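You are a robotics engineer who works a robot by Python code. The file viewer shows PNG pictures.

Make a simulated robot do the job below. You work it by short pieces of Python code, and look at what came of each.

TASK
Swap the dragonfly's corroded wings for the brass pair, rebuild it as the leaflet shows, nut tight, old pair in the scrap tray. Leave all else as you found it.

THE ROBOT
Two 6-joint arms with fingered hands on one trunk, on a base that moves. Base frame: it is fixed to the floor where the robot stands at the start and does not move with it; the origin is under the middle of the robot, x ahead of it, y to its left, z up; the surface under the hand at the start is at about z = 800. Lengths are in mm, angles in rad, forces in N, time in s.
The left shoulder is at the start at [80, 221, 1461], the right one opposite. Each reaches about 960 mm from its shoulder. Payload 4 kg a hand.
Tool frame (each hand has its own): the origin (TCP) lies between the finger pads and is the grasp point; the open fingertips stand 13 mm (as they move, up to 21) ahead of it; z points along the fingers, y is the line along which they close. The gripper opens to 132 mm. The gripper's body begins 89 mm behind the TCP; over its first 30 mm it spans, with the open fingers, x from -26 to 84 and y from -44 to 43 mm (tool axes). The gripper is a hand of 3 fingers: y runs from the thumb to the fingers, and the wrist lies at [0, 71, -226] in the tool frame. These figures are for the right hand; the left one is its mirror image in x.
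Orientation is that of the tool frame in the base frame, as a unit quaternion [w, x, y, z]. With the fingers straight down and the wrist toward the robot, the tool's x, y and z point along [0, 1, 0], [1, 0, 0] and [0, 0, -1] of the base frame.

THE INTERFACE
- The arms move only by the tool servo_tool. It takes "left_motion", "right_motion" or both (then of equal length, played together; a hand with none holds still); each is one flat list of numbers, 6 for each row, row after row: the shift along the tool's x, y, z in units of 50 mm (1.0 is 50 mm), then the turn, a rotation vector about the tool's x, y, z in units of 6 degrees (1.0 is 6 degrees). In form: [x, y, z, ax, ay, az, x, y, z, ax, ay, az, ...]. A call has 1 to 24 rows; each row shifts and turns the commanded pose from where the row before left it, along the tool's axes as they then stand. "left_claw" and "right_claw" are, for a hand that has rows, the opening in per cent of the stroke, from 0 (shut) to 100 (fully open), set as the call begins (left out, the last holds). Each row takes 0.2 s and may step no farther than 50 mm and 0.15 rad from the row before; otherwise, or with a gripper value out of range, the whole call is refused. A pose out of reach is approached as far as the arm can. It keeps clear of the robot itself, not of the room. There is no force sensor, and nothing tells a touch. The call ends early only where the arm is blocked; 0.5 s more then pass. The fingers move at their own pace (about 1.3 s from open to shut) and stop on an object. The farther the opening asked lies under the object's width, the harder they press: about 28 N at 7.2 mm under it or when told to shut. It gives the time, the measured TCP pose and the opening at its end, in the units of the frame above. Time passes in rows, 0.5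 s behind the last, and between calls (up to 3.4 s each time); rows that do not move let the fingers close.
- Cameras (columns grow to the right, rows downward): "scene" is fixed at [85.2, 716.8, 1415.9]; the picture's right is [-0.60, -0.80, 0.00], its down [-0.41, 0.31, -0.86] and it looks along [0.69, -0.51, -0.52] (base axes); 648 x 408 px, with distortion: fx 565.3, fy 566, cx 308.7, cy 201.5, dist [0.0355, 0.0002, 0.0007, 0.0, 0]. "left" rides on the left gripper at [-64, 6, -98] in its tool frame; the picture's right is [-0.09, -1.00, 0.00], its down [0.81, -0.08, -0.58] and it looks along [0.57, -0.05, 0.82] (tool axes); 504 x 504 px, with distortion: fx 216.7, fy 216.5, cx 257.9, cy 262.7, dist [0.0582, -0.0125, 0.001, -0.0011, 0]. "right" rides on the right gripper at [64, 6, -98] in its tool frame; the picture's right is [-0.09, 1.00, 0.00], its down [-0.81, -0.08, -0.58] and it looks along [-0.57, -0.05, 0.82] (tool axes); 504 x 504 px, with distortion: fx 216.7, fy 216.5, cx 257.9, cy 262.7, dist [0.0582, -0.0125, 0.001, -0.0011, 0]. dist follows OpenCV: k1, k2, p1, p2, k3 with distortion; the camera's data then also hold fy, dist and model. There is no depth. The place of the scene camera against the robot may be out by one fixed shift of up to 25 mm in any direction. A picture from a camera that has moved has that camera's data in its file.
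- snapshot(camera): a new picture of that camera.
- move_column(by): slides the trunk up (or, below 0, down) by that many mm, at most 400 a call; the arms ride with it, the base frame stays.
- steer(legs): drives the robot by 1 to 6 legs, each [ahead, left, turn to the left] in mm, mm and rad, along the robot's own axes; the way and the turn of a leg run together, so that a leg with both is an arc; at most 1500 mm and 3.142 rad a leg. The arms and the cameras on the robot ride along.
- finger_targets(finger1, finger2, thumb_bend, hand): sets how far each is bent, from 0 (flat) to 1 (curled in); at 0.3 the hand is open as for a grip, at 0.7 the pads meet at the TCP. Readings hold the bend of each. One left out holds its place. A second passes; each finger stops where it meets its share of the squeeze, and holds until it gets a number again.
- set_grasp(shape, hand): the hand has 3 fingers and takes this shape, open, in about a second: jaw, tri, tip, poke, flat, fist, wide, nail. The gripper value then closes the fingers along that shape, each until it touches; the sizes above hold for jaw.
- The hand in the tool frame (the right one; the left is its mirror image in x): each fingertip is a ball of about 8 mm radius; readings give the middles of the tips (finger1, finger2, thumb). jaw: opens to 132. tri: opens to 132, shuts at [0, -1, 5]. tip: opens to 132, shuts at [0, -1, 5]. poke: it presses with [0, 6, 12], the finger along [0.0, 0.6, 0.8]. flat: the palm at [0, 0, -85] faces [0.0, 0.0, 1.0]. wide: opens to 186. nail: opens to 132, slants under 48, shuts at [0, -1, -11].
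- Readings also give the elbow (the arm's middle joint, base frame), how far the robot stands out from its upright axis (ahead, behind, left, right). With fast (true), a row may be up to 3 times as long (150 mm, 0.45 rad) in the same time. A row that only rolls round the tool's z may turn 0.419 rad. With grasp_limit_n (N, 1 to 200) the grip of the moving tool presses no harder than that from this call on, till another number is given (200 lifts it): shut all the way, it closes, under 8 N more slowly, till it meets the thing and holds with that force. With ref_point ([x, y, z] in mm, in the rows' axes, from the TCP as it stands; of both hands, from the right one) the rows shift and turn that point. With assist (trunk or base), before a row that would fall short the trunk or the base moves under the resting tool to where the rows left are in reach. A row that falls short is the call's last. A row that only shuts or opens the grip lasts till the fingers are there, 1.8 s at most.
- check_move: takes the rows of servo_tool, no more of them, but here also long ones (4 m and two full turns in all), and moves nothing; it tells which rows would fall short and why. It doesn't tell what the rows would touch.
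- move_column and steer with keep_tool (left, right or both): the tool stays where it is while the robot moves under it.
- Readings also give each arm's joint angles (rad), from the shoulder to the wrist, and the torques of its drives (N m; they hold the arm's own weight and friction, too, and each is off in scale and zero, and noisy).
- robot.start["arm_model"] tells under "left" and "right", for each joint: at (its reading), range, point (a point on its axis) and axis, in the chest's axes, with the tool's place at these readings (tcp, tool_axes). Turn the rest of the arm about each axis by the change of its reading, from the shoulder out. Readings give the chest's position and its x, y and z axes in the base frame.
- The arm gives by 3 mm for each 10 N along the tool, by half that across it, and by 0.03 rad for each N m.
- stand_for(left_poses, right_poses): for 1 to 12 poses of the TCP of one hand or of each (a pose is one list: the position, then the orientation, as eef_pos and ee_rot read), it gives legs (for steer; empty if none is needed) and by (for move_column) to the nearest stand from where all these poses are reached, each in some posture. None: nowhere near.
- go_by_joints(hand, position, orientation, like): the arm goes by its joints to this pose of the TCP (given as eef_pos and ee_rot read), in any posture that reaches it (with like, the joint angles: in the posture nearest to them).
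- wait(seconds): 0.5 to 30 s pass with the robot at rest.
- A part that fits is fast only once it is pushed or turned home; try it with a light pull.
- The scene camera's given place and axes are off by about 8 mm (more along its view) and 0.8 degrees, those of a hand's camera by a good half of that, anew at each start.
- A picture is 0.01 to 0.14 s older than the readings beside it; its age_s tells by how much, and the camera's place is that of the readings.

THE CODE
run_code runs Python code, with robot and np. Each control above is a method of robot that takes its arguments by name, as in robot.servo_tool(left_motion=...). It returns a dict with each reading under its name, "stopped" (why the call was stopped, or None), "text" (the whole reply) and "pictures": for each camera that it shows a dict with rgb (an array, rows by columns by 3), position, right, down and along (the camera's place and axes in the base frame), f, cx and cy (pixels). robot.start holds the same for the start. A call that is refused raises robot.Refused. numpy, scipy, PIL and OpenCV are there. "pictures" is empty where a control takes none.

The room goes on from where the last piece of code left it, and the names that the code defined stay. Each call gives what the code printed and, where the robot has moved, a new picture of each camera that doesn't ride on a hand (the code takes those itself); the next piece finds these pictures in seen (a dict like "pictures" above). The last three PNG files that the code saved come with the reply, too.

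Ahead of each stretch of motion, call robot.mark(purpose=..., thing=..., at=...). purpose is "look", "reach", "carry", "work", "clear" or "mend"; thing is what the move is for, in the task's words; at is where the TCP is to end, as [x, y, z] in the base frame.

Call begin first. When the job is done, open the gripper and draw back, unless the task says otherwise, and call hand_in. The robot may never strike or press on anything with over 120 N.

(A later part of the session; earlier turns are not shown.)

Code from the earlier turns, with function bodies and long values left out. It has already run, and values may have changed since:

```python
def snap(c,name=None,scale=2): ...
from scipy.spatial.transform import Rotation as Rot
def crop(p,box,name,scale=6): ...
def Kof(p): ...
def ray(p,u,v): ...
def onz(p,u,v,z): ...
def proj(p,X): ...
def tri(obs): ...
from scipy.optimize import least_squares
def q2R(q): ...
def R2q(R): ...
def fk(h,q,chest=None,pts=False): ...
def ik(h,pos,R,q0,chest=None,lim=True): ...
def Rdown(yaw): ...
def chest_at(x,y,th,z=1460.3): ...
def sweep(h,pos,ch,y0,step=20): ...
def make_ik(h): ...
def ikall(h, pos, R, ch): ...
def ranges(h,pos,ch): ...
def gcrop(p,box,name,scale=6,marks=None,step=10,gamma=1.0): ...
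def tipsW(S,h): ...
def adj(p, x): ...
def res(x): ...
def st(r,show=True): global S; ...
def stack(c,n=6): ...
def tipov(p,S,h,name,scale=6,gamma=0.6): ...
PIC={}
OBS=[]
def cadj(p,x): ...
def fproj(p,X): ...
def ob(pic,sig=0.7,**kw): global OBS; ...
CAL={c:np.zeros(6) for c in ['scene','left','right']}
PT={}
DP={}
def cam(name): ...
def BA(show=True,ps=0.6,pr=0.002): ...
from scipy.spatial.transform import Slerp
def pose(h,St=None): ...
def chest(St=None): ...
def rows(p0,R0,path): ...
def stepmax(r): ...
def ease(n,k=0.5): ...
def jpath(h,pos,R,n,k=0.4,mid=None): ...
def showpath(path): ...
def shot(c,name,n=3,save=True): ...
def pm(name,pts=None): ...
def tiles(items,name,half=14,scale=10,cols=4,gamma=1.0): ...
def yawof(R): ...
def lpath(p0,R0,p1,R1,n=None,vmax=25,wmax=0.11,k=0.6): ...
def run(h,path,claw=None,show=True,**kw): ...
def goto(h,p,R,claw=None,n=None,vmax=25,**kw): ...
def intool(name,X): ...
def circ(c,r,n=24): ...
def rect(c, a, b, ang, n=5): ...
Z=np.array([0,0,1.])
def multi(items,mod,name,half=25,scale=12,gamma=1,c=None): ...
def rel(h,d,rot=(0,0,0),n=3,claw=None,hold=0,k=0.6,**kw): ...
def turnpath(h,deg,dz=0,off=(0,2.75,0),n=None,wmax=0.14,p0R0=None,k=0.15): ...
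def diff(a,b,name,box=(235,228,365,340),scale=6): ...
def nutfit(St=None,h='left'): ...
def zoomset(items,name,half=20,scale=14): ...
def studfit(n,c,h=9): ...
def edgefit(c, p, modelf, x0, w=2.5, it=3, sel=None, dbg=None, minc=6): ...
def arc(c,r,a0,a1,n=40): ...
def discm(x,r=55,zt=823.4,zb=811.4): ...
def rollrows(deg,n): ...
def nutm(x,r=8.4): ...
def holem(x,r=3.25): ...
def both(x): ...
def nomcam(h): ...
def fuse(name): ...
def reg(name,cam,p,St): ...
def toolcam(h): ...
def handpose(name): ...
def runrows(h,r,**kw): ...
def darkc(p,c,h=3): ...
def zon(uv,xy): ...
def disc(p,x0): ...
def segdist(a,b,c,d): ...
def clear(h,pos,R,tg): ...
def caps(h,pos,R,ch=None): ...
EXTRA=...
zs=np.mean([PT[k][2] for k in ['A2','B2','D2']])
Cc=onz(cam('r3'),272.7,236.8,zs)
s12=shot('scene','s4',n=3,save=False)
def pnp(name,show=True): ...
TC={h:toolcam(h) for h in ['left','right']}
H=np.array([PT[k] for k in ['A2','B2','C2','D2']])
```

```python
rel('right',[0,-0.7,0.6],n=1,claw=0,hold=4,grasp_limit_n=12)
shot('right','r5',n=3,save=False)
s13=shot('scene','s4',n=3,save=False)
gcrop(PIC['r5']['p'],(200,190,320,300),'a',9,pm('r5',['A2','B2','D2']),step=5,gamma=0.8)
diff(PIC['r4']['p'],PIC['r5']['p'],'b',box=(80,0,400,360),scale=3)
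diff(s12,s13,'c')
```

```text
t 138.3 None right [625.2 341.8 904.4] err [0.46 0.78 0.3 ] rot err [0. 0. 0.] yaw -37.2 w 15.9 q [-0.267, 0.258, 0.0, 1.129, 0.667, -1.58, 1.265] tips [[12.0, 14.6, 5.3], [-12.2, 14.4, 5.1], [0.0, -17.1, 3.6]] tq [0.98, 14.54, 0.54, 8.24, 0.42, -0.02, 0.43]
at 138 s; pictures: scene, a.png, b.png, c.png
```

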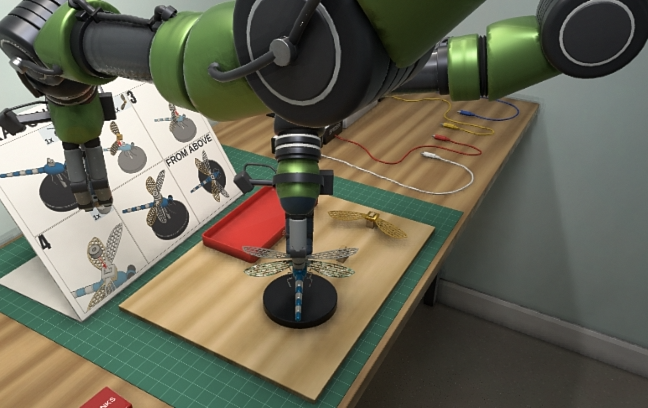

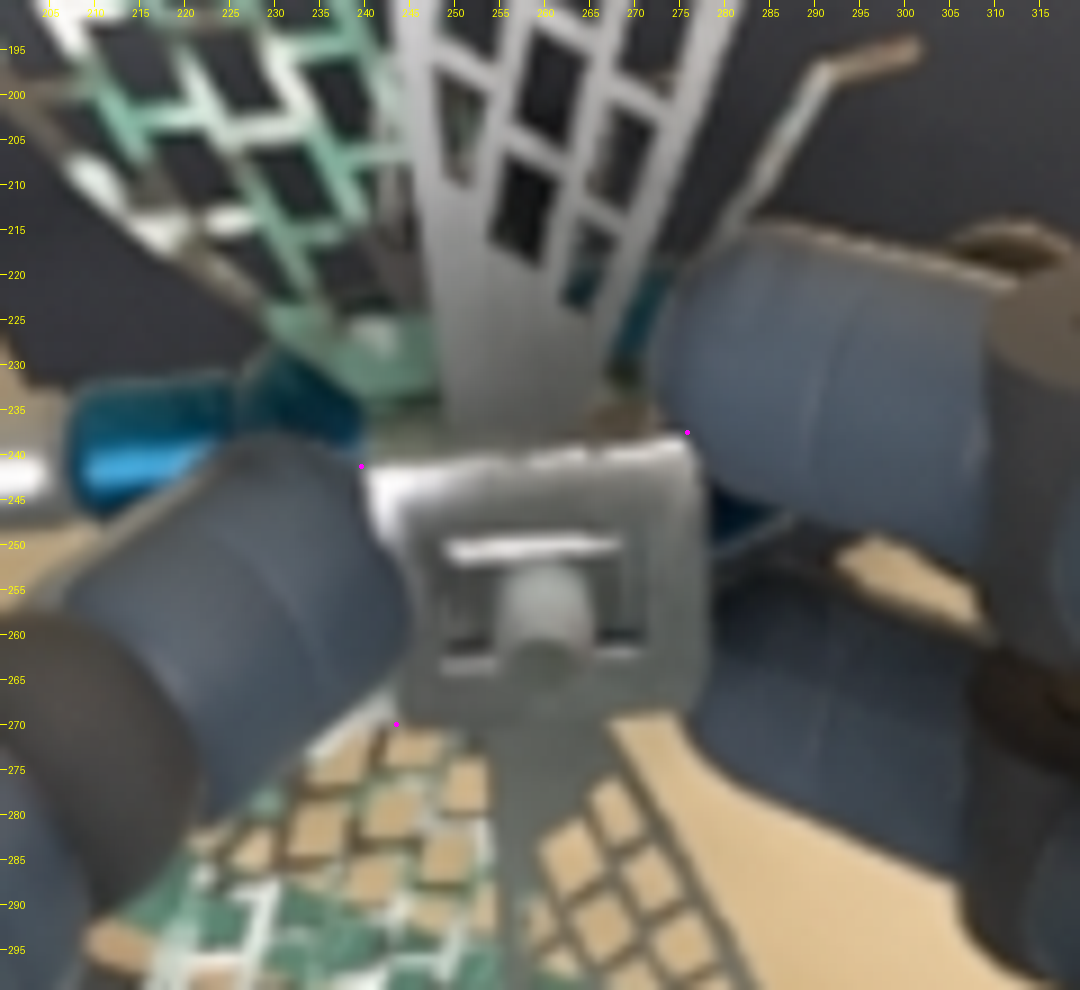

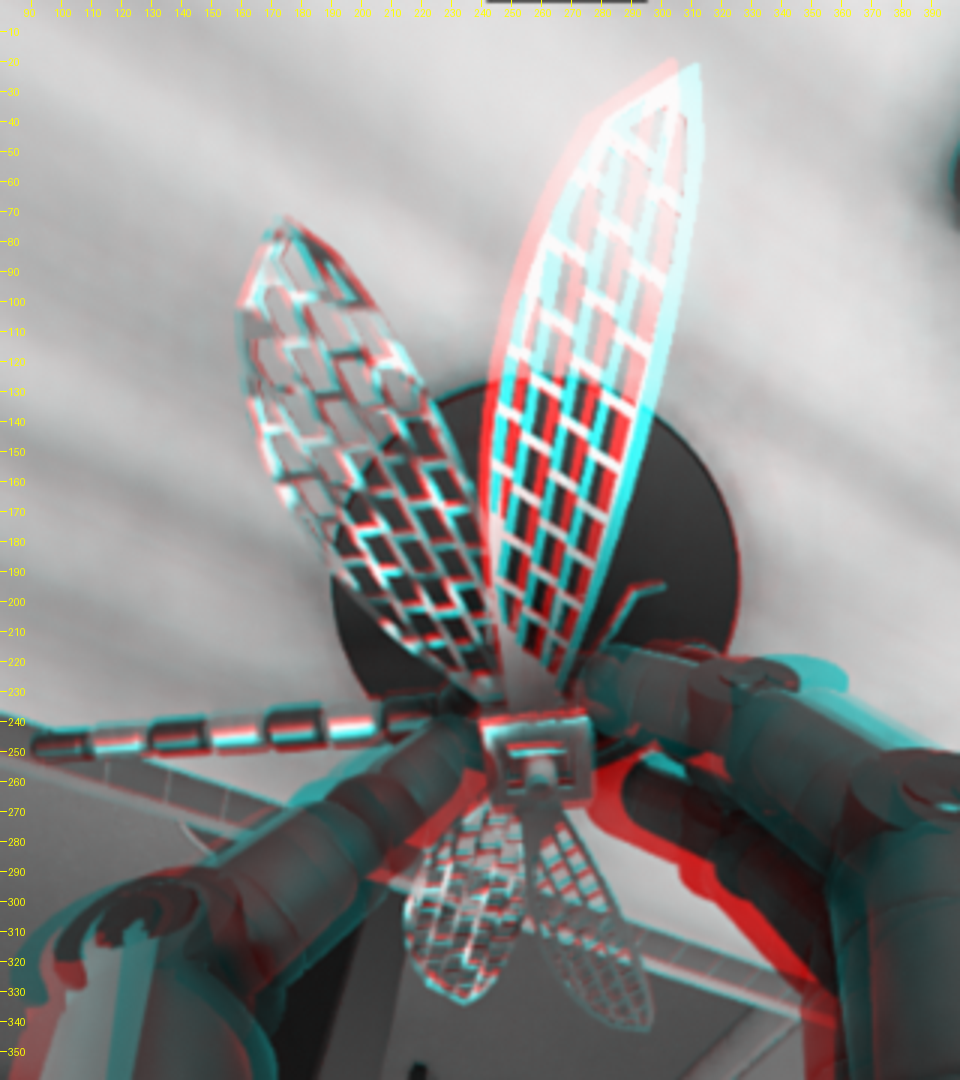

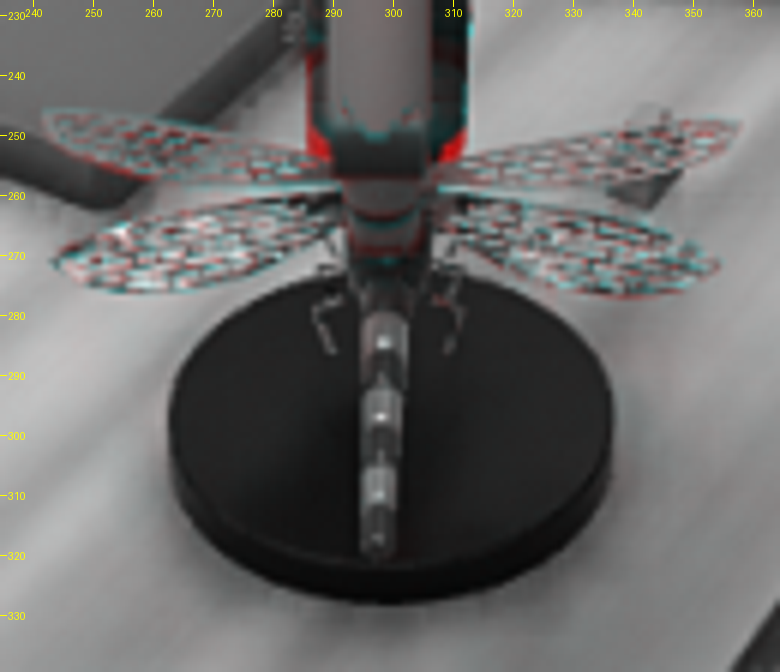

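```python
robot.mark(purpose='carry',thing="the silver wings",at=[625,341,912])
rel('right',[0,0,-8],n=4)
shot('right','r6',n=3,save=False)
s14=shot('scene','s4',n=3,save=False)
gcrop(PIC['r6']['p'],(200,190,320,300),'a',9,step=5,gamma=0.8)
diff(PIC['r5']['p'],PIC['r6']['p'],'b',box=(80,0,400,360),scale=3)
diff(s13,s14,'c')
```

```text
t 139.5 None right [625.9 341.8 910.7] err [ 0.74 -0.04 -1.7 ] rot err [ 0.15 -0.05  0.  ] yaw -37.2 w 15.9 q [-0.269, 0.251, 0.0, 1.161, 0.667, -1.597, 1.281] tips [[12.0, 14.6, 5.3], [-12.2, 14.4, 5.1], [0.0, -17.1, 3.6]] tq [0.79, 13.76, 0.69, 8.77, 0.43, -0.22, 0.48]
at 139 s; pictures: scene, a.png, b.png, c.png
```

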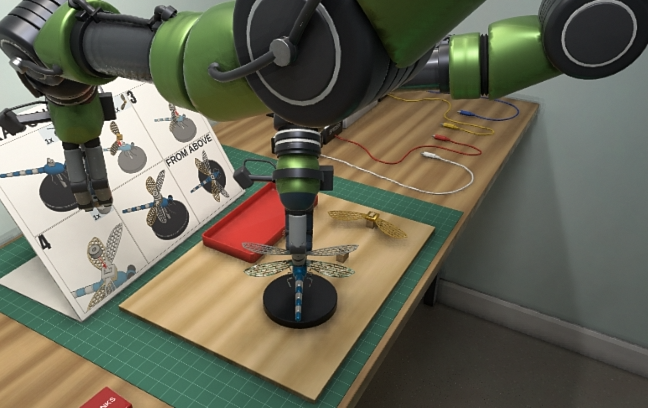

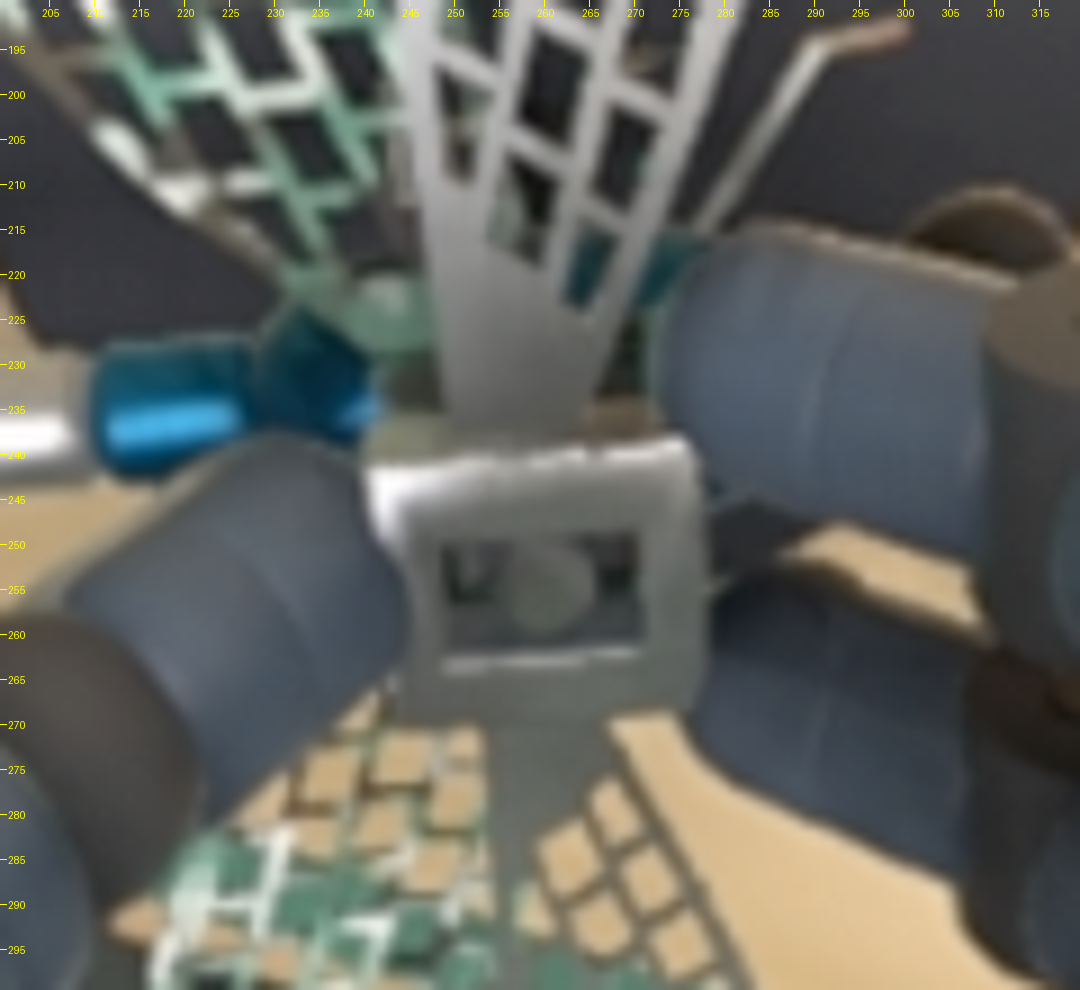

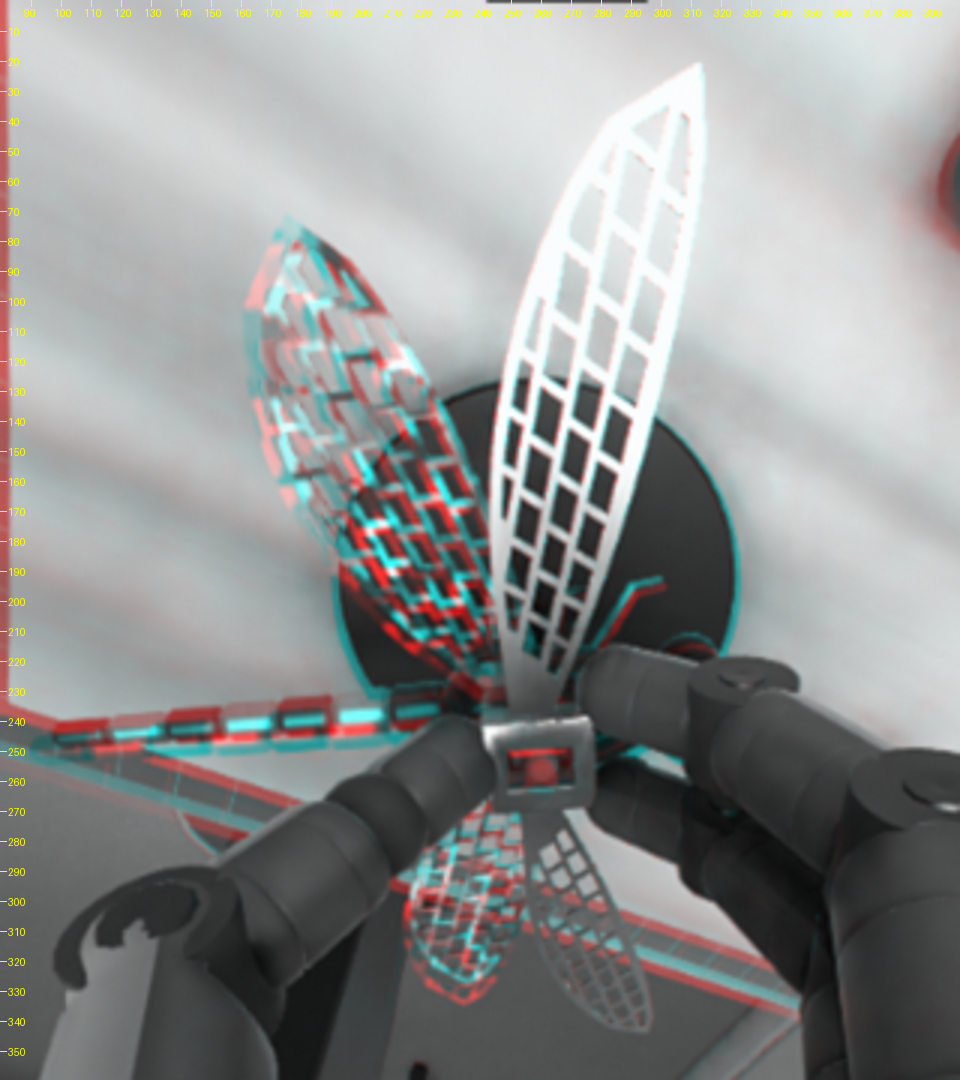

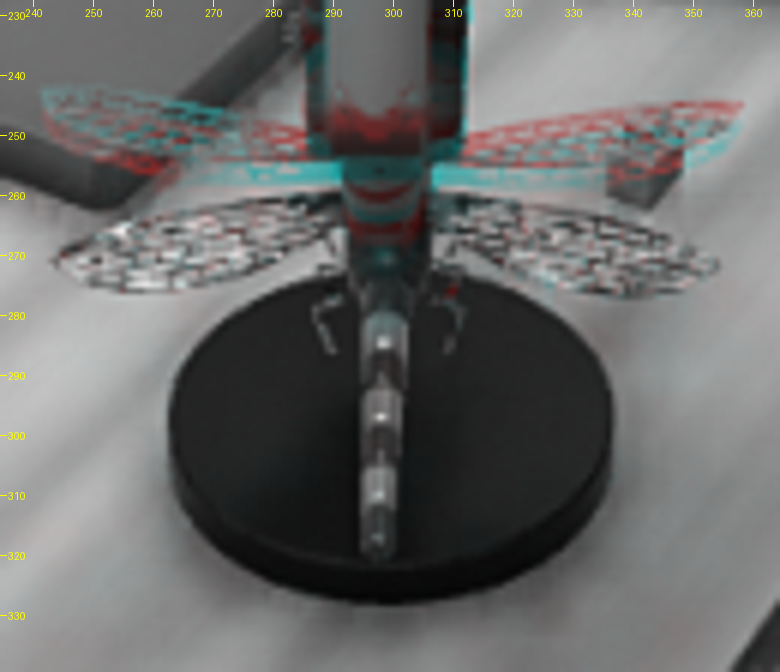

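```python
from scipy.interpolate import CubicSpline, PchipInterpolator
def spath(h,way,vmax=25,wmax=0.11,k=0.6,n=None):
    # smooth path through waypoints [(pos,yaw or R)]
    p0,R0=pose(h);P=[p0]+[np.array(w[0],float) for w in way];Rs=[R0]+[Rdown(w[1]) if np.isscalar(w[1]) else w[1] for w in way]
    seg=[max(np.linalg.norm(P[i+1]-P[i])/vmax,np.linalg.norm(Rot.from_matrix(Rs[i+1]@Rs[i].T).as_rotvec())/wmax,0.3)**0.75 for i in range(len(way))]
    tot=sum(x**(1/0.75) for x in seg);T=np.r_[0,np.cumsum(seg)];T/=T[-1]
    n=n or int(np.ceil(tot))+1
    f=PchipInterpolator(T,np.array(P));sl=Slerp(T,Rot.from_matrix(np.array(Rs)))
    return [(f(t),sl(min(t,1)).as_matrix()) for t in ease(n,k)]
p,R=pose('right');Rg=Rdown(-65.8);PG=PT['peg'].copy()
hov=PG+Rg@np.array([1.0,17,0]);hov[2]=872
path=spath('right',[(p+Z*22,R),((p+hov)/2*[1,1,0]+Z*930,-54),(hov+Z*25,Rg),(hov,Rg)]);showpath(path);print(stepmax(rows(p,R,path)))
robot.mark(purpose='carry',thing="the silver wings",at=[float(x) for x in hov])
run('right',path)
shot('right','r7',n=4)
s15=shot('scene','s4',n=4,save=False)
gcrop(PIC['r7']['p'],(205,190,295,280),'a',12,pm('r7',['peg']),step=5,gamma=0.8)
```

```text
[626. 342. 924.] yaw -37 tilt 0
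[626. 341. 933.] yaw -38 tilt 0
[634. 321. 932.] yaw -45 tilt 0
[647. 286. 931.] yaw -51 tilt 0
code15:27: RuntimeWarning: invalid value encountered in arccos
  for p,R in path: print(p.round(0),'yaw %.0f tilt %.0f'%(np.degrees(np.arctan2(R[1,1],R[0,1])),np.degrees(np.arccos(-R[2,2]))))
[660. 254. 926.] yaw -57 tilt nan
[672. 221. 913.] yaw -61 tilt 0
[678. 206. 898.] yaw -65 tilt 0
[678. 206. 884.] yaw -66 tilt 0
[678. 206. 872.] yaw -66 tilt 0
(np.float64(38.1785354310703), np.float64(0.11970267670047159))
t 141.8 None right [676.7 205.  873. ] err [-0.98 -1.26  1.  ] rot err [ 0.14 -0.09 -0.07] yaw -65.9 w 15.9 q [0.084, 0.119, 0.0, 1.216, 0.702, -1.449, 1.344] tips [[12.0, 14.6, 5.3], [-12.2, 14.4, 5.1], [0.0, -17.1, 3.6]] tq [1.13, 9.79, 1.14, 7.54, 0.43, -0.03, 0.32]
at 142 s; pictures: scene, r7.png, a.png
```

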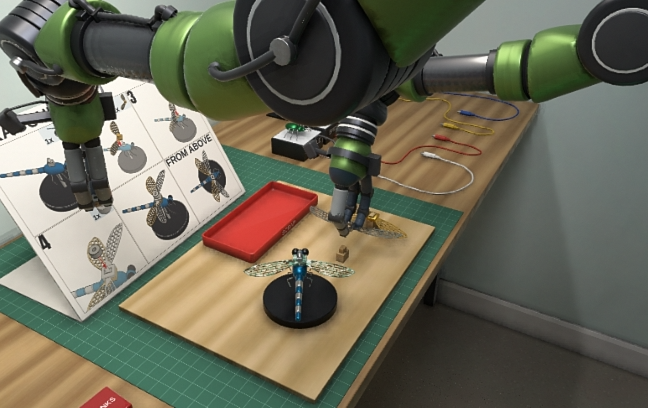

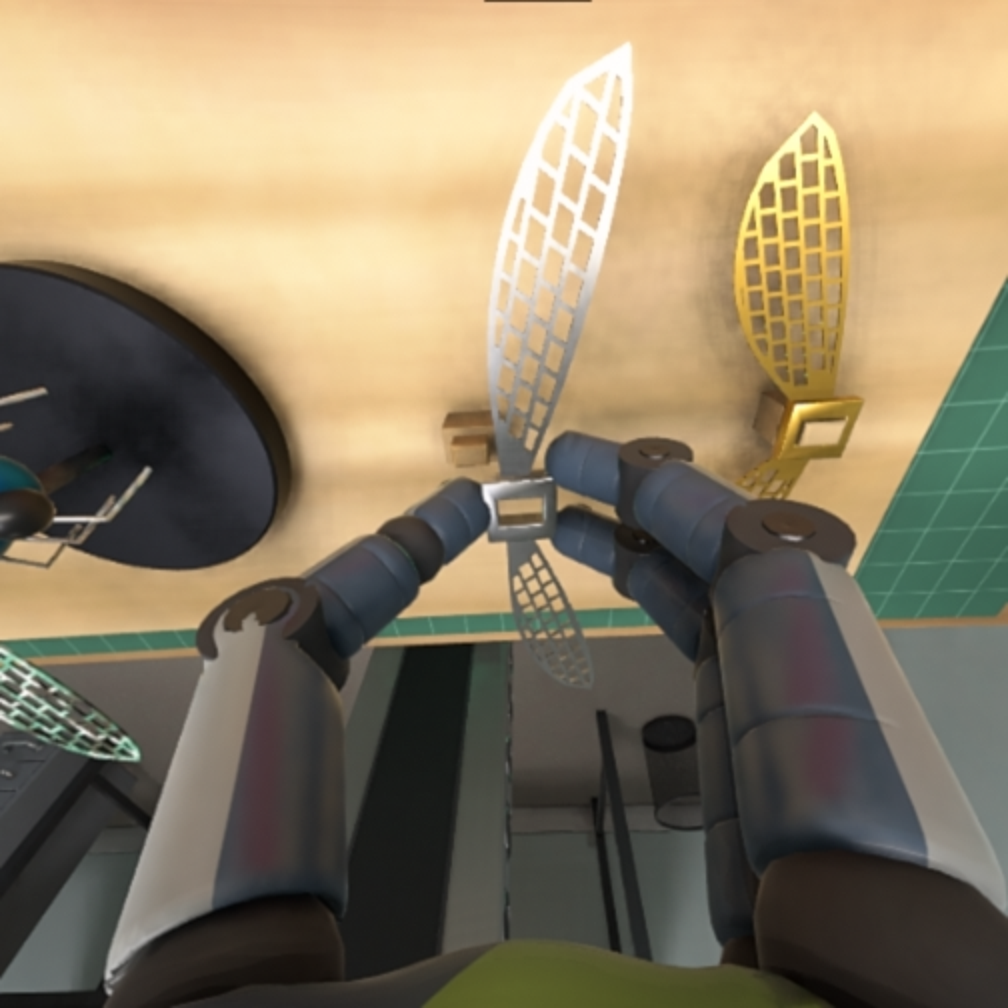

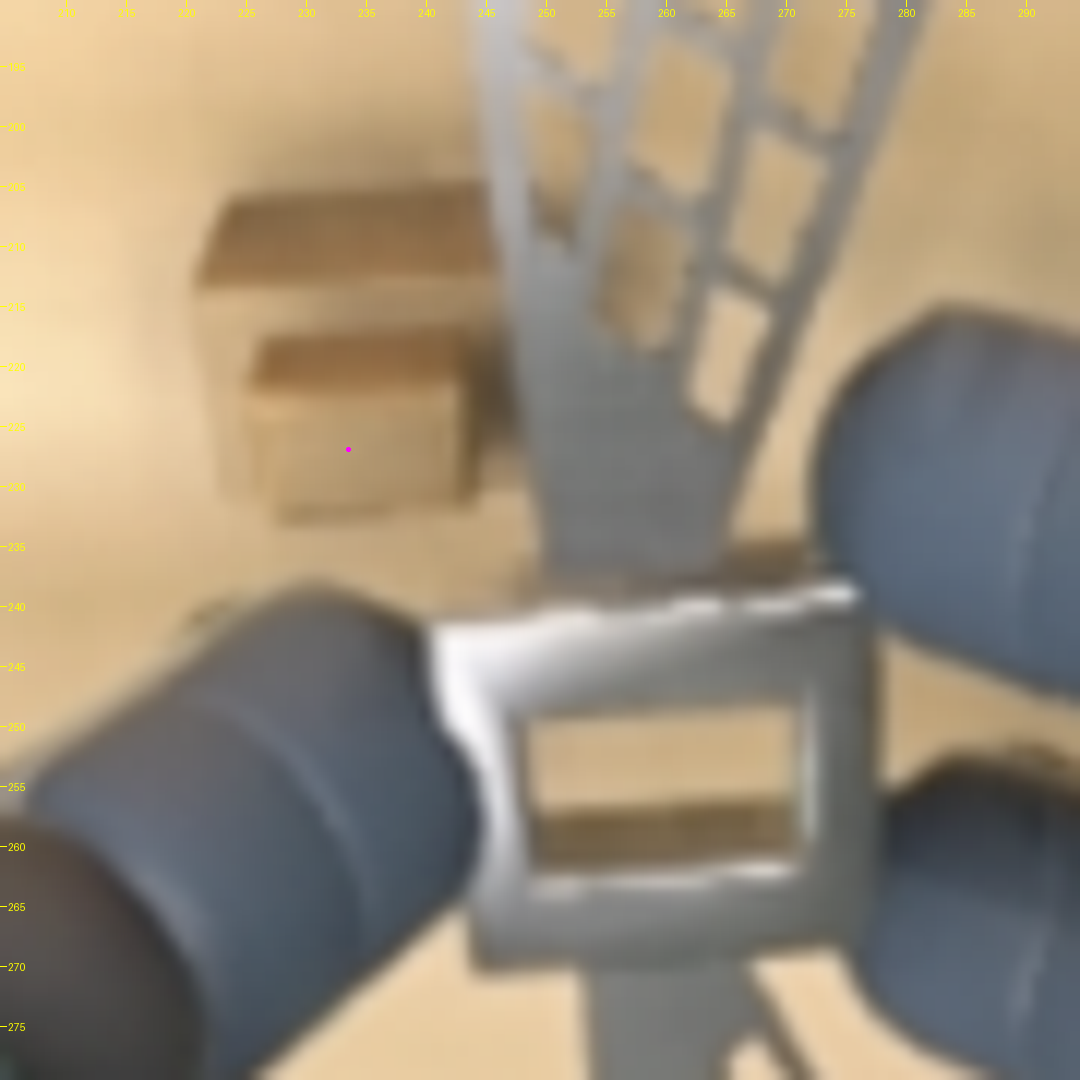

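```python
tiles([('r7',(314,22)),('r7',(295,343)),('r7','bF'),('r7','hN2'),('r7',(400,205)),('r7',(420,210)),('r7',(405,222)),('r7','eyeN2')],'a',half=12,scale=12)
gcrop(PIC['r7']['p'],(365,185,440,245),'b',14,pm('r7',['bpeg']),step=5)
gcrop(PIC['l26']['p'],(50,95,120,145),'c',14,pm('l26',['peg']),step=5)
```

```text
at 142 s; pictures: a.png, b.png, c.png
```

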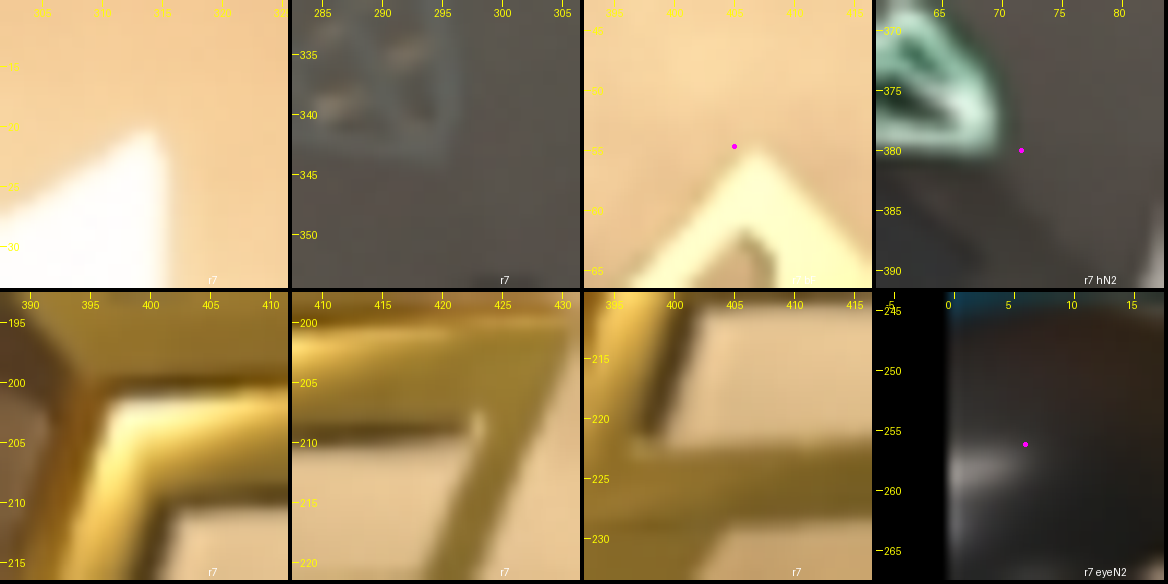

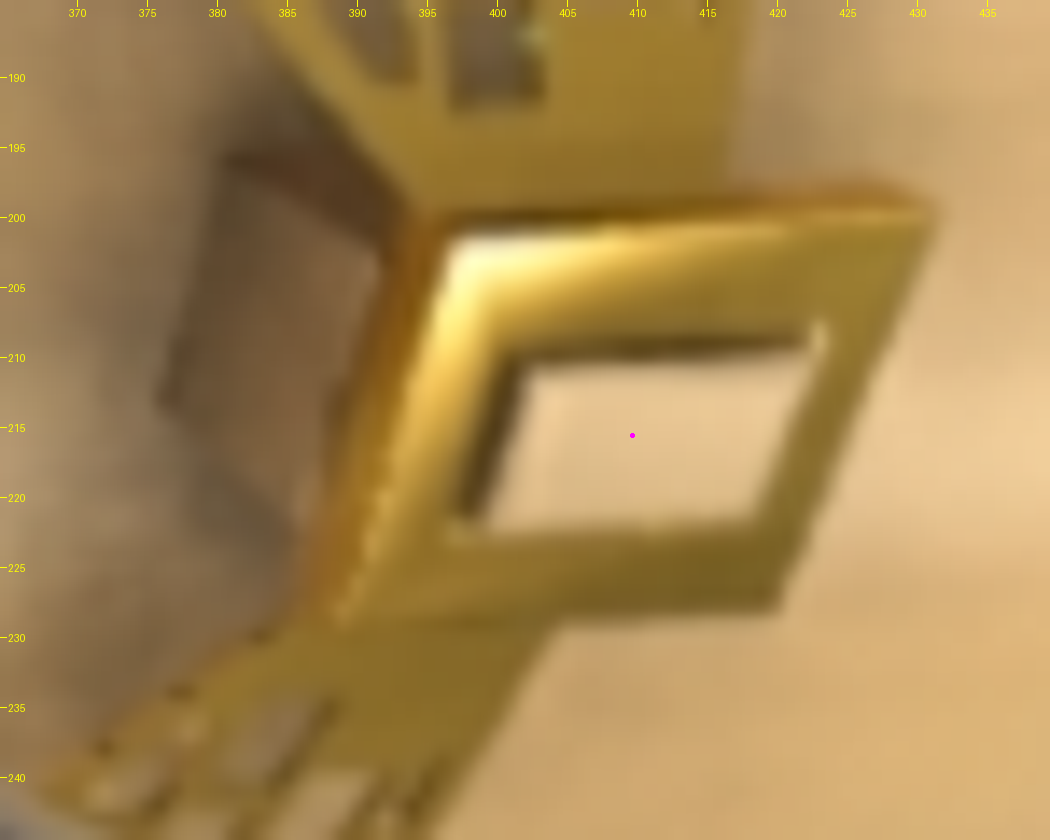

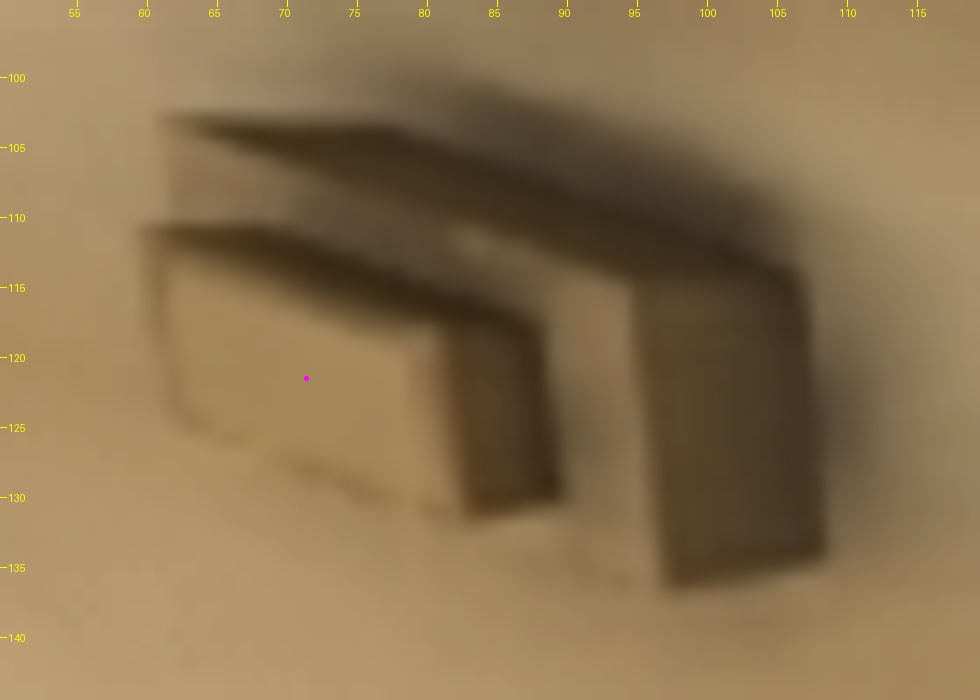

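```python
ob('r7',0.5,peg=(234.4,227.1,0.3),pA=(225,222.2),pB=(242.3,221),pC=(243.5,232),pD=(226.8,233.3),qA=(220.5,213.5),oA=(223.5,206),bF=(406.7,54.3,0.8),hN2=(69.8,380.3,1),bpeg=(410.6,216.1),bA=(396,201.3),bB=(431.8,199.3),bC=(420.3,228.3),bD=(388,229.5))
ob('l26',0.7,peg=(71.2,121.5),pA=(83,131.8),pB=(61.8,125),pC=(59.6,111),pD=(81.3,118.3),qA=(97,136.8),oA=(108.7,134.5),bc2=(492.5,94.5,1.5))
ob('r2',0.5,pA=(188.3,202.3),pB=(200.8,201),pC=(202.3,210),pD=(190,211),qA=(186,196.5),oA=(190.3,191.8),bA=(308.3,185),bB=(331.3,183),bC=(329,204.7),bD=(307.8,206.3))
EXTRA+=[lambda:np.array([PT['peg'][2]-PT[k][2] for k in ['pA','pB','pC','pD','bpeg']])/0.2,lambda:np.array([PT['bA'][2]-PT[k][2] for k in ['bB','bC','bD']])/0.3,lambda:(PT['A2'][2]-PT['C2'][2])/0.3,lambda:(PT['oA'][2]-PT['bc1'][2])/0.5]
import io,contextlib
def BAq(keys):
    b=io.StringIO()
    with contextlib.redirect_stdout(b): BA(ps=0.55,pr=0.0015)
    for l in b.getvalue().splitlines():
        if l.split()[0] in keys or l.split()[0] in('left','right','scene'): print(l)
    global TC;TC={h:toolcam(h) for h in ['left','right']}
BAq('peg pA pB pC pD qA oA bA bB bC bD bpeg bF bN A2 B2 C2 D2 hF2 hN2 sF2 sN2 bc2'.split())
def quad(keys):
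    H=np.array([PT[k] for k in keys]);d=(H[1]-H[0]+H[2]-H[3]);e=(H[0]-H[3]+H[1]-H[2])
    return H.mean(0),np.linalg.norm(d)/2,np.linalg.norm(e)/2,np.degrees(np.arctan2(d[1],d[0])),np.degrees(np.arctan2(e[1],e[0]))-90
print(quad(['pA','pB','pC','pD']),quad(['bA','bB','bC','bD']),quad(['A2','B2','C2','D2']),sep='\n')
print('peg in tool',intool('r7',PT['peg']),handpose('r7')[0],yawof(handpose('r7')[1]))
# silver wing model in its own frame (x to far wing, y to head, z down)
hc=quad(['A2','B2','C2','D2'])[0];ys=np.degrees(np.arctan2(*(PT['sF2']-PT['sN2'])[1::-1]))-90
print([ (Rdown(ys).T@(PT[k]-hc)).round(2) for k in ['sF2','sN2','A2','B2','C2','D2']])
yb=np.degrees(np.arctan2(*(PT['bF']-PT['bN'])[1::-1]))-90;bcn=quad(['bA','bB','bC','bD'])[0]
print(yb,[ (Rdown(yb).T@(PT[k]-bcn)).round(2) for k in ['bF','bN','bA','bB','bC','bD','bpeg']])
```

```text
scene [-9.33 12.95 21.71] [-0.78  0.21  0.29] sd [1.73 1.82 1.23]
left [-2.14  1.15  6.68] [-0.14  0.17 -0.66] sd [0.36 0.32 0.43]
right [-1.21  1.11 -0.74] [ 0.31  0.03 -0.04] sd [0.52 0.45 0.48]
      A2 [622.32 354.54 901.75] [0.38 0.41 0.69] r3:0.5 l40:0.3 s10:0.1 r4:0.3
      B2 [637.9  343.25 901.78] [0.37 0.46 0.75] r3:0.1 l40:0.2 r4:0.2
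      C2 [626.17 327.43 901.72] [0.44 0.56 0.75] r3:0.4 r4:0.4
      D2 [610.51 339.64 901.75] [0.44 0.48 0.69] r3:0.7 s10:0.1 r4:0.5
      bA [719.03 129.08 834.37] [0.5  0.78 1.15] r7:0.3 r2:0.5
      bB [726.78 109.86 834.43] [0.51 0.88 1.16] r7:0.3 r2:0.3
      bC [708.7  102.1  834.44] [0.56 0.93 1.17] r7:0.3 r2:0.4
      bD [701.2  121.   834.31] [0.56 0.83 1.17] r7:0.3 r2:0.4
      bF [776.12 168.36 830.52] [0.5  0.62 0.94] s:0.4 r1:0.8 l2:0.2 r2:0.2 l3:0.2 r3:0.3 r7:0.3
      bN [632.12 108.16 830.21] [0.58 0.73 0.86] s:0.2 r0:0.7 r1:0.3 r2:0.1 l3:0.1 l40:0.0
     bc2 [472.53 430.15 811.77] [0.62 0.42 0.74] s:1.0 r1:0.4 l3:0.2 r3:0.1 l40:0.1 r4:0.2 l26:1.0
    bpeg [714.03 115.24 836.01] [0.48 0.63 0.63] s:0.2 r1:0.3 r2:0.1 r7:0.0
     hF2 [650.92 418.43 892.67] [0.42 0.38 0.83] r3:0.5 l40:0.3 s10:0.5 r4:0.5
     hN2 [557.04 294.27 893.52] [0.57 0.53 0.61] r3:0.3 s10:0.3 r4:0.2 r7:0.8
      oA [672.24 232.5  811.76] [0.46 0.45 0.75] r7:0.1 l26:0.3 r2:0.1
      pA [671.21 228.15 835.96] [0.43 0.44 0.63] r7:0.1 l26:0.4 r2:0.1
      pB [675.97 217.26 836.03] [0.43 0.45 0.63] r7:0.2 l26:0.4 r2:0.2
      pC [668.3  214.35 836.05] [0.44 0.46 0.63] r7:0.2 l26:0.3 r2:0.4
      pD [663.56 225.25 836.  ] [0.44 0.45 0.63] r7:0.5 l26:0.4 r2:0.3
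     peg [669.84 221.18 836.01] [0.38 0.42 0.6 ] s:0.4 l2:0.3 r2:0.4 r1:0.3 l3:0.4 r7:0.1 l26:0.2
      qA [672.35 232.62 827.11] [0.46 0.44 0.86] r7:0.1 l26:0.1 r2:0.0
     sF2 [693.63 395.13 899.85] [0.49 0.39 0.94] r3:0.1 l40:0.6 s10:0.2 r4:0.3
     sN2 [590.58 259.78 899.44] [0.58 0.8  0.78] r3:0.2 s10:0.1 r4:0.1
(array([669.76, 221.25, 836.01]), np.float64(11.889279946392215), np.float64(8.195399986551854), np.float64(-66.45121456757673), np.float64(-69.23109853573713))
(array([713.93, 115.51, 834.39]), np.float64(20.527288344355753), np.float64(19.627017209430864), np.float64(-68.20369503628785), np.float64(-66.20229754208238))
(array([624.23, 341.22, 901.75]), np.float64(19.55131236143604), np.float64(19.351940466854273), np.float64(-36.93894247258349), np.float64(-37.461997944422535))
peg in tool [  0.89 -17.03  36.08] [675.95 205.2  872.06] -65.79665157742038
[array([84.94, 22.56,  1.9 ]), array([-85.18,  22.56,   2.3 ]), array([ 9.45, -9.59,  0.  ]), array([ 9.91,  9.65, -0.03]), array([-9.79,  9.9 ,  0.03]), array([-9.56, -9.96, -0.  ])]
-67.31165464669687 [array([ 77.77, -24.77,   3.87]), array([-78.31, -24.77,   4.18]), array([  9.95, -10.55,   0.02]), array([ 9.68, 10.17, -0.04]), array([-10.  ,  10.35,  -0.05]), array([-9.63, -9.97,  0.08]), array([-0.01,  0.28, -1.62])]
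at 142 s; pictures: none, as the robot has not moved
```

```python
def inhand(model,obs,x0=None,prior=(3,3,2,.05,.05,.1),camt=None,nfree=0,f0=()):
    c=camt or TC['right']
    def f(x):
        R=Rot.from_rotvec(x[3:6]).as_matrix();M=model(x[6:])
        r=[((fproj(c,R@np.array(M[k],float)+x[:3])[0]-np.array(v[:2]))/(v[2] if len(v)>2 else 0.5)) for k,v in obs.items()]
        return np.r_[np.concatenate(r),(x[:6]-x0)/prior]
    x0=np.array([0,0,2,0,0,0.]) if x0 is None else np.array(x0,float)
    o=least_squares(f,np.r_[x0,f0]);sd=np.sqrt(np.diag(np.linalg.inv(o.jac.T@o.jac)))
    print('pos',o.x[:3],'rot',np.degrees(o.x[3:6]),'free',o.x[6:],'sd',sd[:3],np.degrees(sd[3:6]),'res',np.abs(o.fun[:-6]).max().round(1))
    return o.x
def silverM(f):
    a,b,t=f if len(f) else (4.4,6.2,6)
    return dict(F=(85.06,22.56,2.2),N=(-85.06,22.56,2.2),A=(9.7,-9.7,0),B=(9.7,9.7,0),C=(-9.7,9.7,0),D=(-9.7,-9.7,0),a=(a,-b,0),b=(a,b,0),c=(-a,b,0),d=(-a,-b,0),c2=(-a,b,t),d2=(-a,-b,t))
x4=inhand(silverM,dict(F=(304.6,17.7),N=(297,341.6),A=(238.8,239.3),B=(274.8,235.5),C=(276.6,265.3),D=(243,267.7)));print(intool('r4',hc))
xs=inhand(silverM,dict(F=(314.6,19.6),N=(295.7,344.1),A=(240,241.4),B=(276.8,238.1),D=(243.8,270.5),a=(248.1,249.6),b=(270.7,247.8),c=(271.3,262),d=(249.0,263.4),c2=(271,255.6),d2=(249,257)),f0=(4.4,6.2,6))
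```

```text
pos [-0.12 -0.85  2.75] rot [0.52 0.03 0.08] free [] sd [0.19 0.12 0.32] [1.27 0.34 0.13] res 1.2
[-0.05 -0.88  2.65]
pos [-0.74 -0.12  0.62] rot [1.13 0.34 1.44] free [4.56 6.23 6.17] sd [0.16 0.09 0.25] [0.98 0.29 0.12] res 1.4
at 142 s; pictures: none, as the robot has not moved
```

```python
def relway(h,ways,n,claw=None,hold=0,**kw):
    p,R=pose(h);W=[(p+R@np.array(w[:3],float),R@Rot.from_rotvec(np.radians(w[3:6] if len(w)>3 else (0,0,0))).as_matrix()) for w in ways]
    path=spath(h,W,n=n,vmax=10,k=0.7);return run(h,path+[path[-1]]*hold,claw,**kw)
robot.mark(purpose='carry',thing="the silver wings",at=[670,221,845])
relway('right',[(1.6,-16.8,17),(1.6,-16.8,27.2)],5)
shot('right','r8',n=5,save=False)
s16=shot('scene','s4',n=4,save=False)
def pegmodel(c=None,ang=-67.3,a=11.8,b=8.2):
    c=PT['peg'] if c is None else c
    return np.r_[rect(c,a,b,ang,4),rect(c-Z*8.7,18,14,ang,4)]
gcrop(PIC['r8']['p'],(225,215,295,285),'a',15,fproj(cam('r8'),pegmodel()),step=5,gamma=0.8)
gcrop(PIC['r8']['p'],(225,215,295,285),'b',15,step=5,gamma=0.8)
gcrop(s16,(280,215,410,280),'c',9)
print(PIC['r8']['pose'][0],intool('r8',PT['peg']))
```

```text
t 143.5 None right [671.5 222.6 844.4] err [ 0.16  1.55 -1.43] rot err [-0.  0. -0.] yaw -65.9 w 15.9 q [0.04, 0.155, 0.0, 1.086, 0.719, -1.349, 1.312] tips [[12.0, 14.6, 5.3], [-12.2, 14.4, 5.1], [0.0, -17.1, 3.6]] tq [0.95, 12.14, 1.16, 7.62, 0.52, -0.12, 0.5]
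[671.16 222.37 844.82] [-1.71  0.56  8.81]
at 143 s; pictures: scene, a.png, b.png, c.png
```

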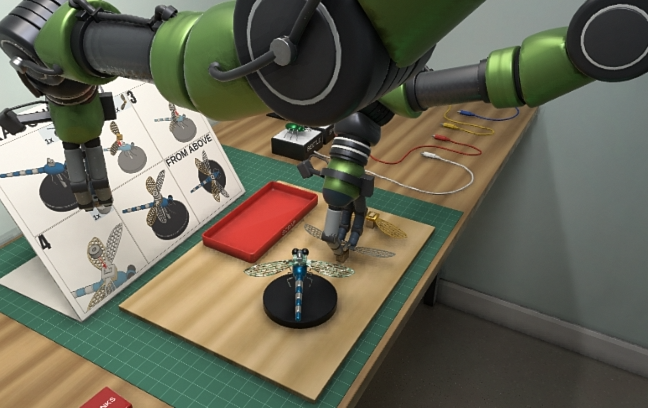

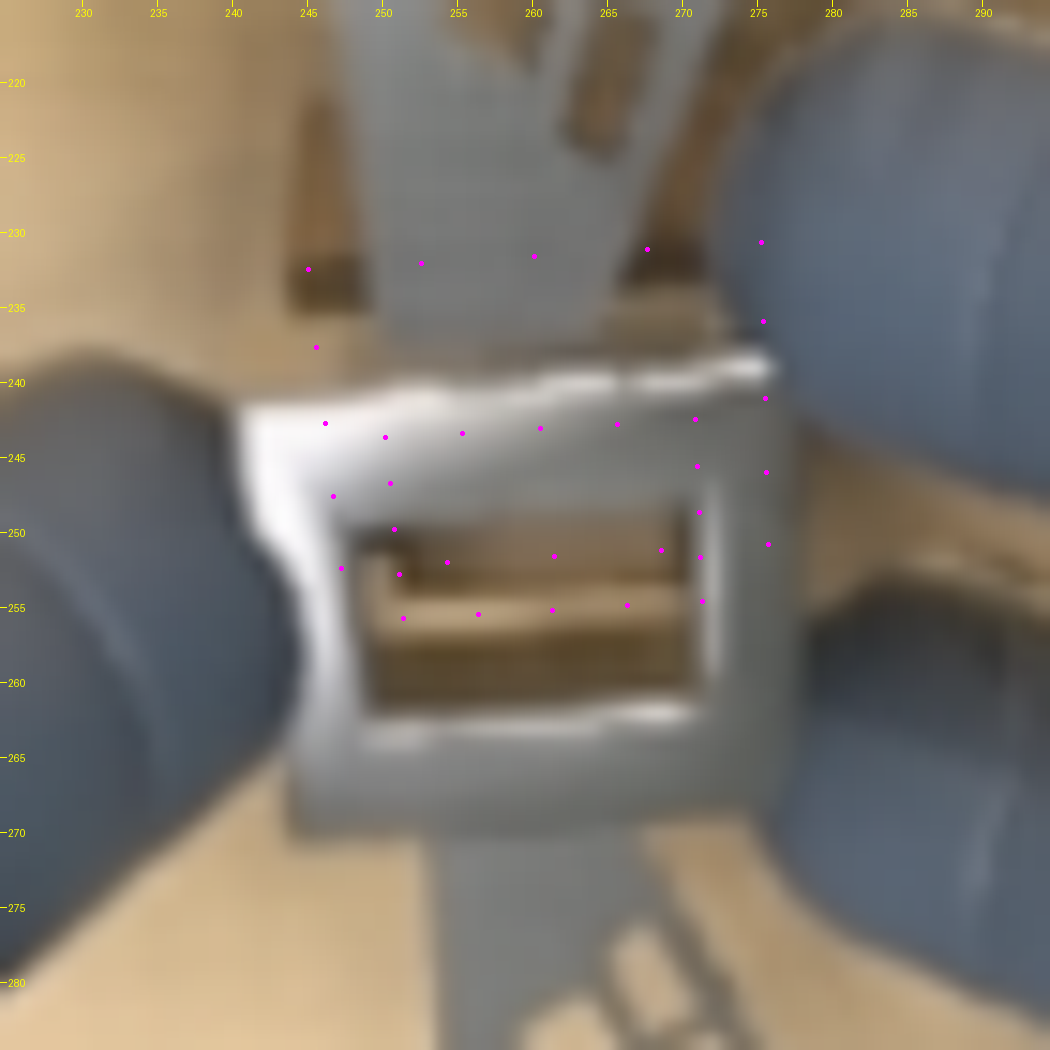

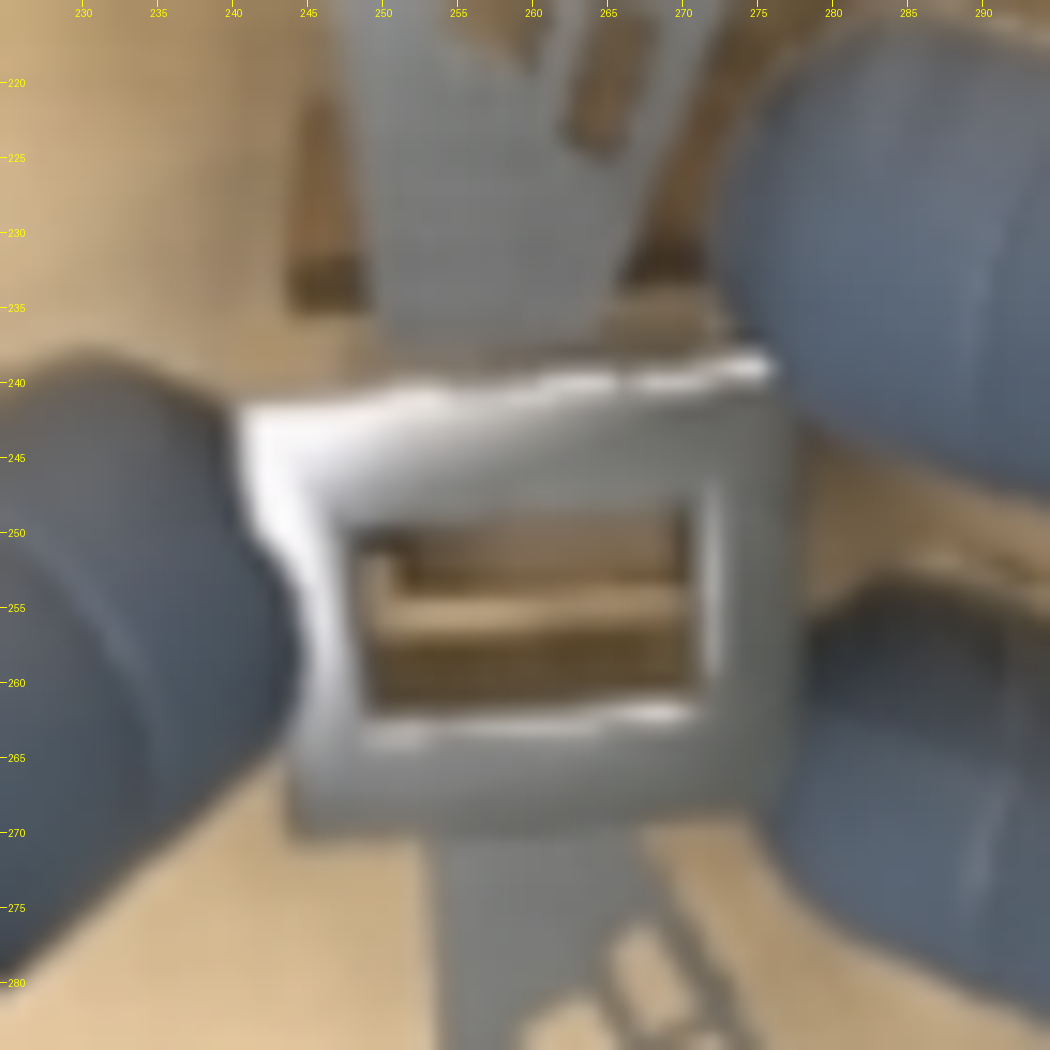

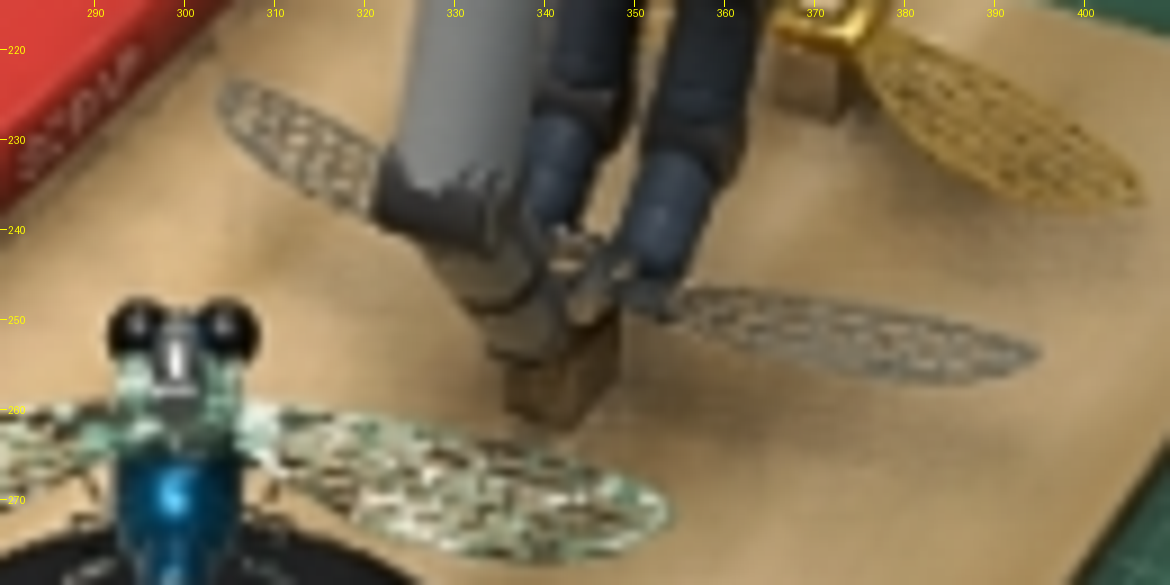

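```python
for z in (8.3,8.8,9.3):
    a=onz(TC['right'],250.8,254.4,z);b=onz(TC['right'],270.4,253.2,z);print(z,a,b,(a+b)/2+[4.1,0,0],'qA',onz(TC['right'],243.5,231.8,z+8.9))
print('qA rel',Rdown(-65.9).T@(PT['qA']-PT['peg']))
tiles([('r8',k) for k in ['bF','bA','bD','hN2']],'a',half=14,scale=10)
```

```text
8.3 [-4.39 -5.65  8.3 ] [-4.61  5.86  8.3 ] [-0.4   0.11  8.3 ] qA [ 6.19 -9.06 17.2 ]
8.8 [-4.71 -5.7   8.8 ] [-4.93  5.86  8.8 ] [-0.72  0.08  8.8 ] qA [ 5.94 -9.12 17.7 ]
9.3 [-5.02 -5.74  9.3 ] [-5.25  5.87  9.3 ] [-1.03  0.06  9.3 ] qA [ 5.69 -9.18 18.2 ]
qA rel [ 6.96 -9.42  8.9 ]
at 143 s; pictures: a.png
```

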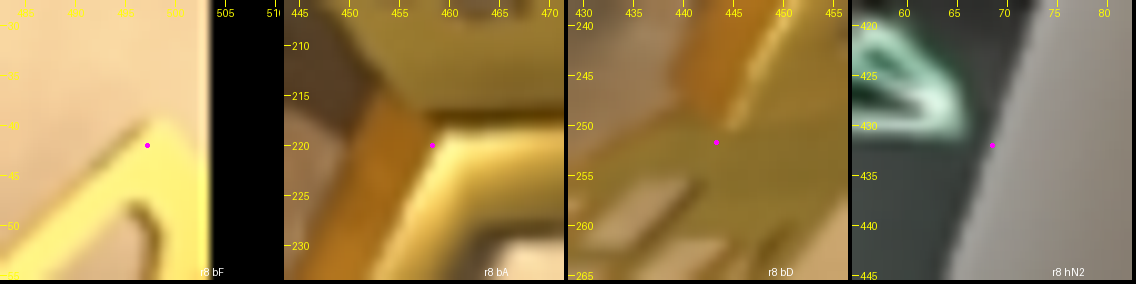

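```python
rel('right',[0,0.3,5.5],n=4)
shot('right','r9',n=4,save=False)
s17=shot('scene','s4',n=3,save=False)
gcrop(PIC['r9']['p'],(225,215,295,285),'a',12,step=5,gamma=0.8)
diff(PIC['r8']['p'],PIC['r9']['p'],'b',box=(180,0,504,360),scale=3)
print(PIC['r9']['pose'][0])
```

```text
t 144.6 None right [671.3 221.8 838.1] err [-0.33 -0.54 -0.8 ] rot err [-0.02  0.11  0.  ] yaw -65.9 w 15.8 q [0.042, 0.168, 0.0, 1.049, 0.723, -1.333, 1.297] tips [[12.0, 14.6, 5.3], [-12.2, 14.4, 5.1], [-0.6, -16.6, 3.8]] tq [1.64, 12.91, 0.65, 8.02, 0.49, 0.19, 0.22]
[671.61 222.07 838.09]
at 145 s; pictures: scene, a.png, b.png
```

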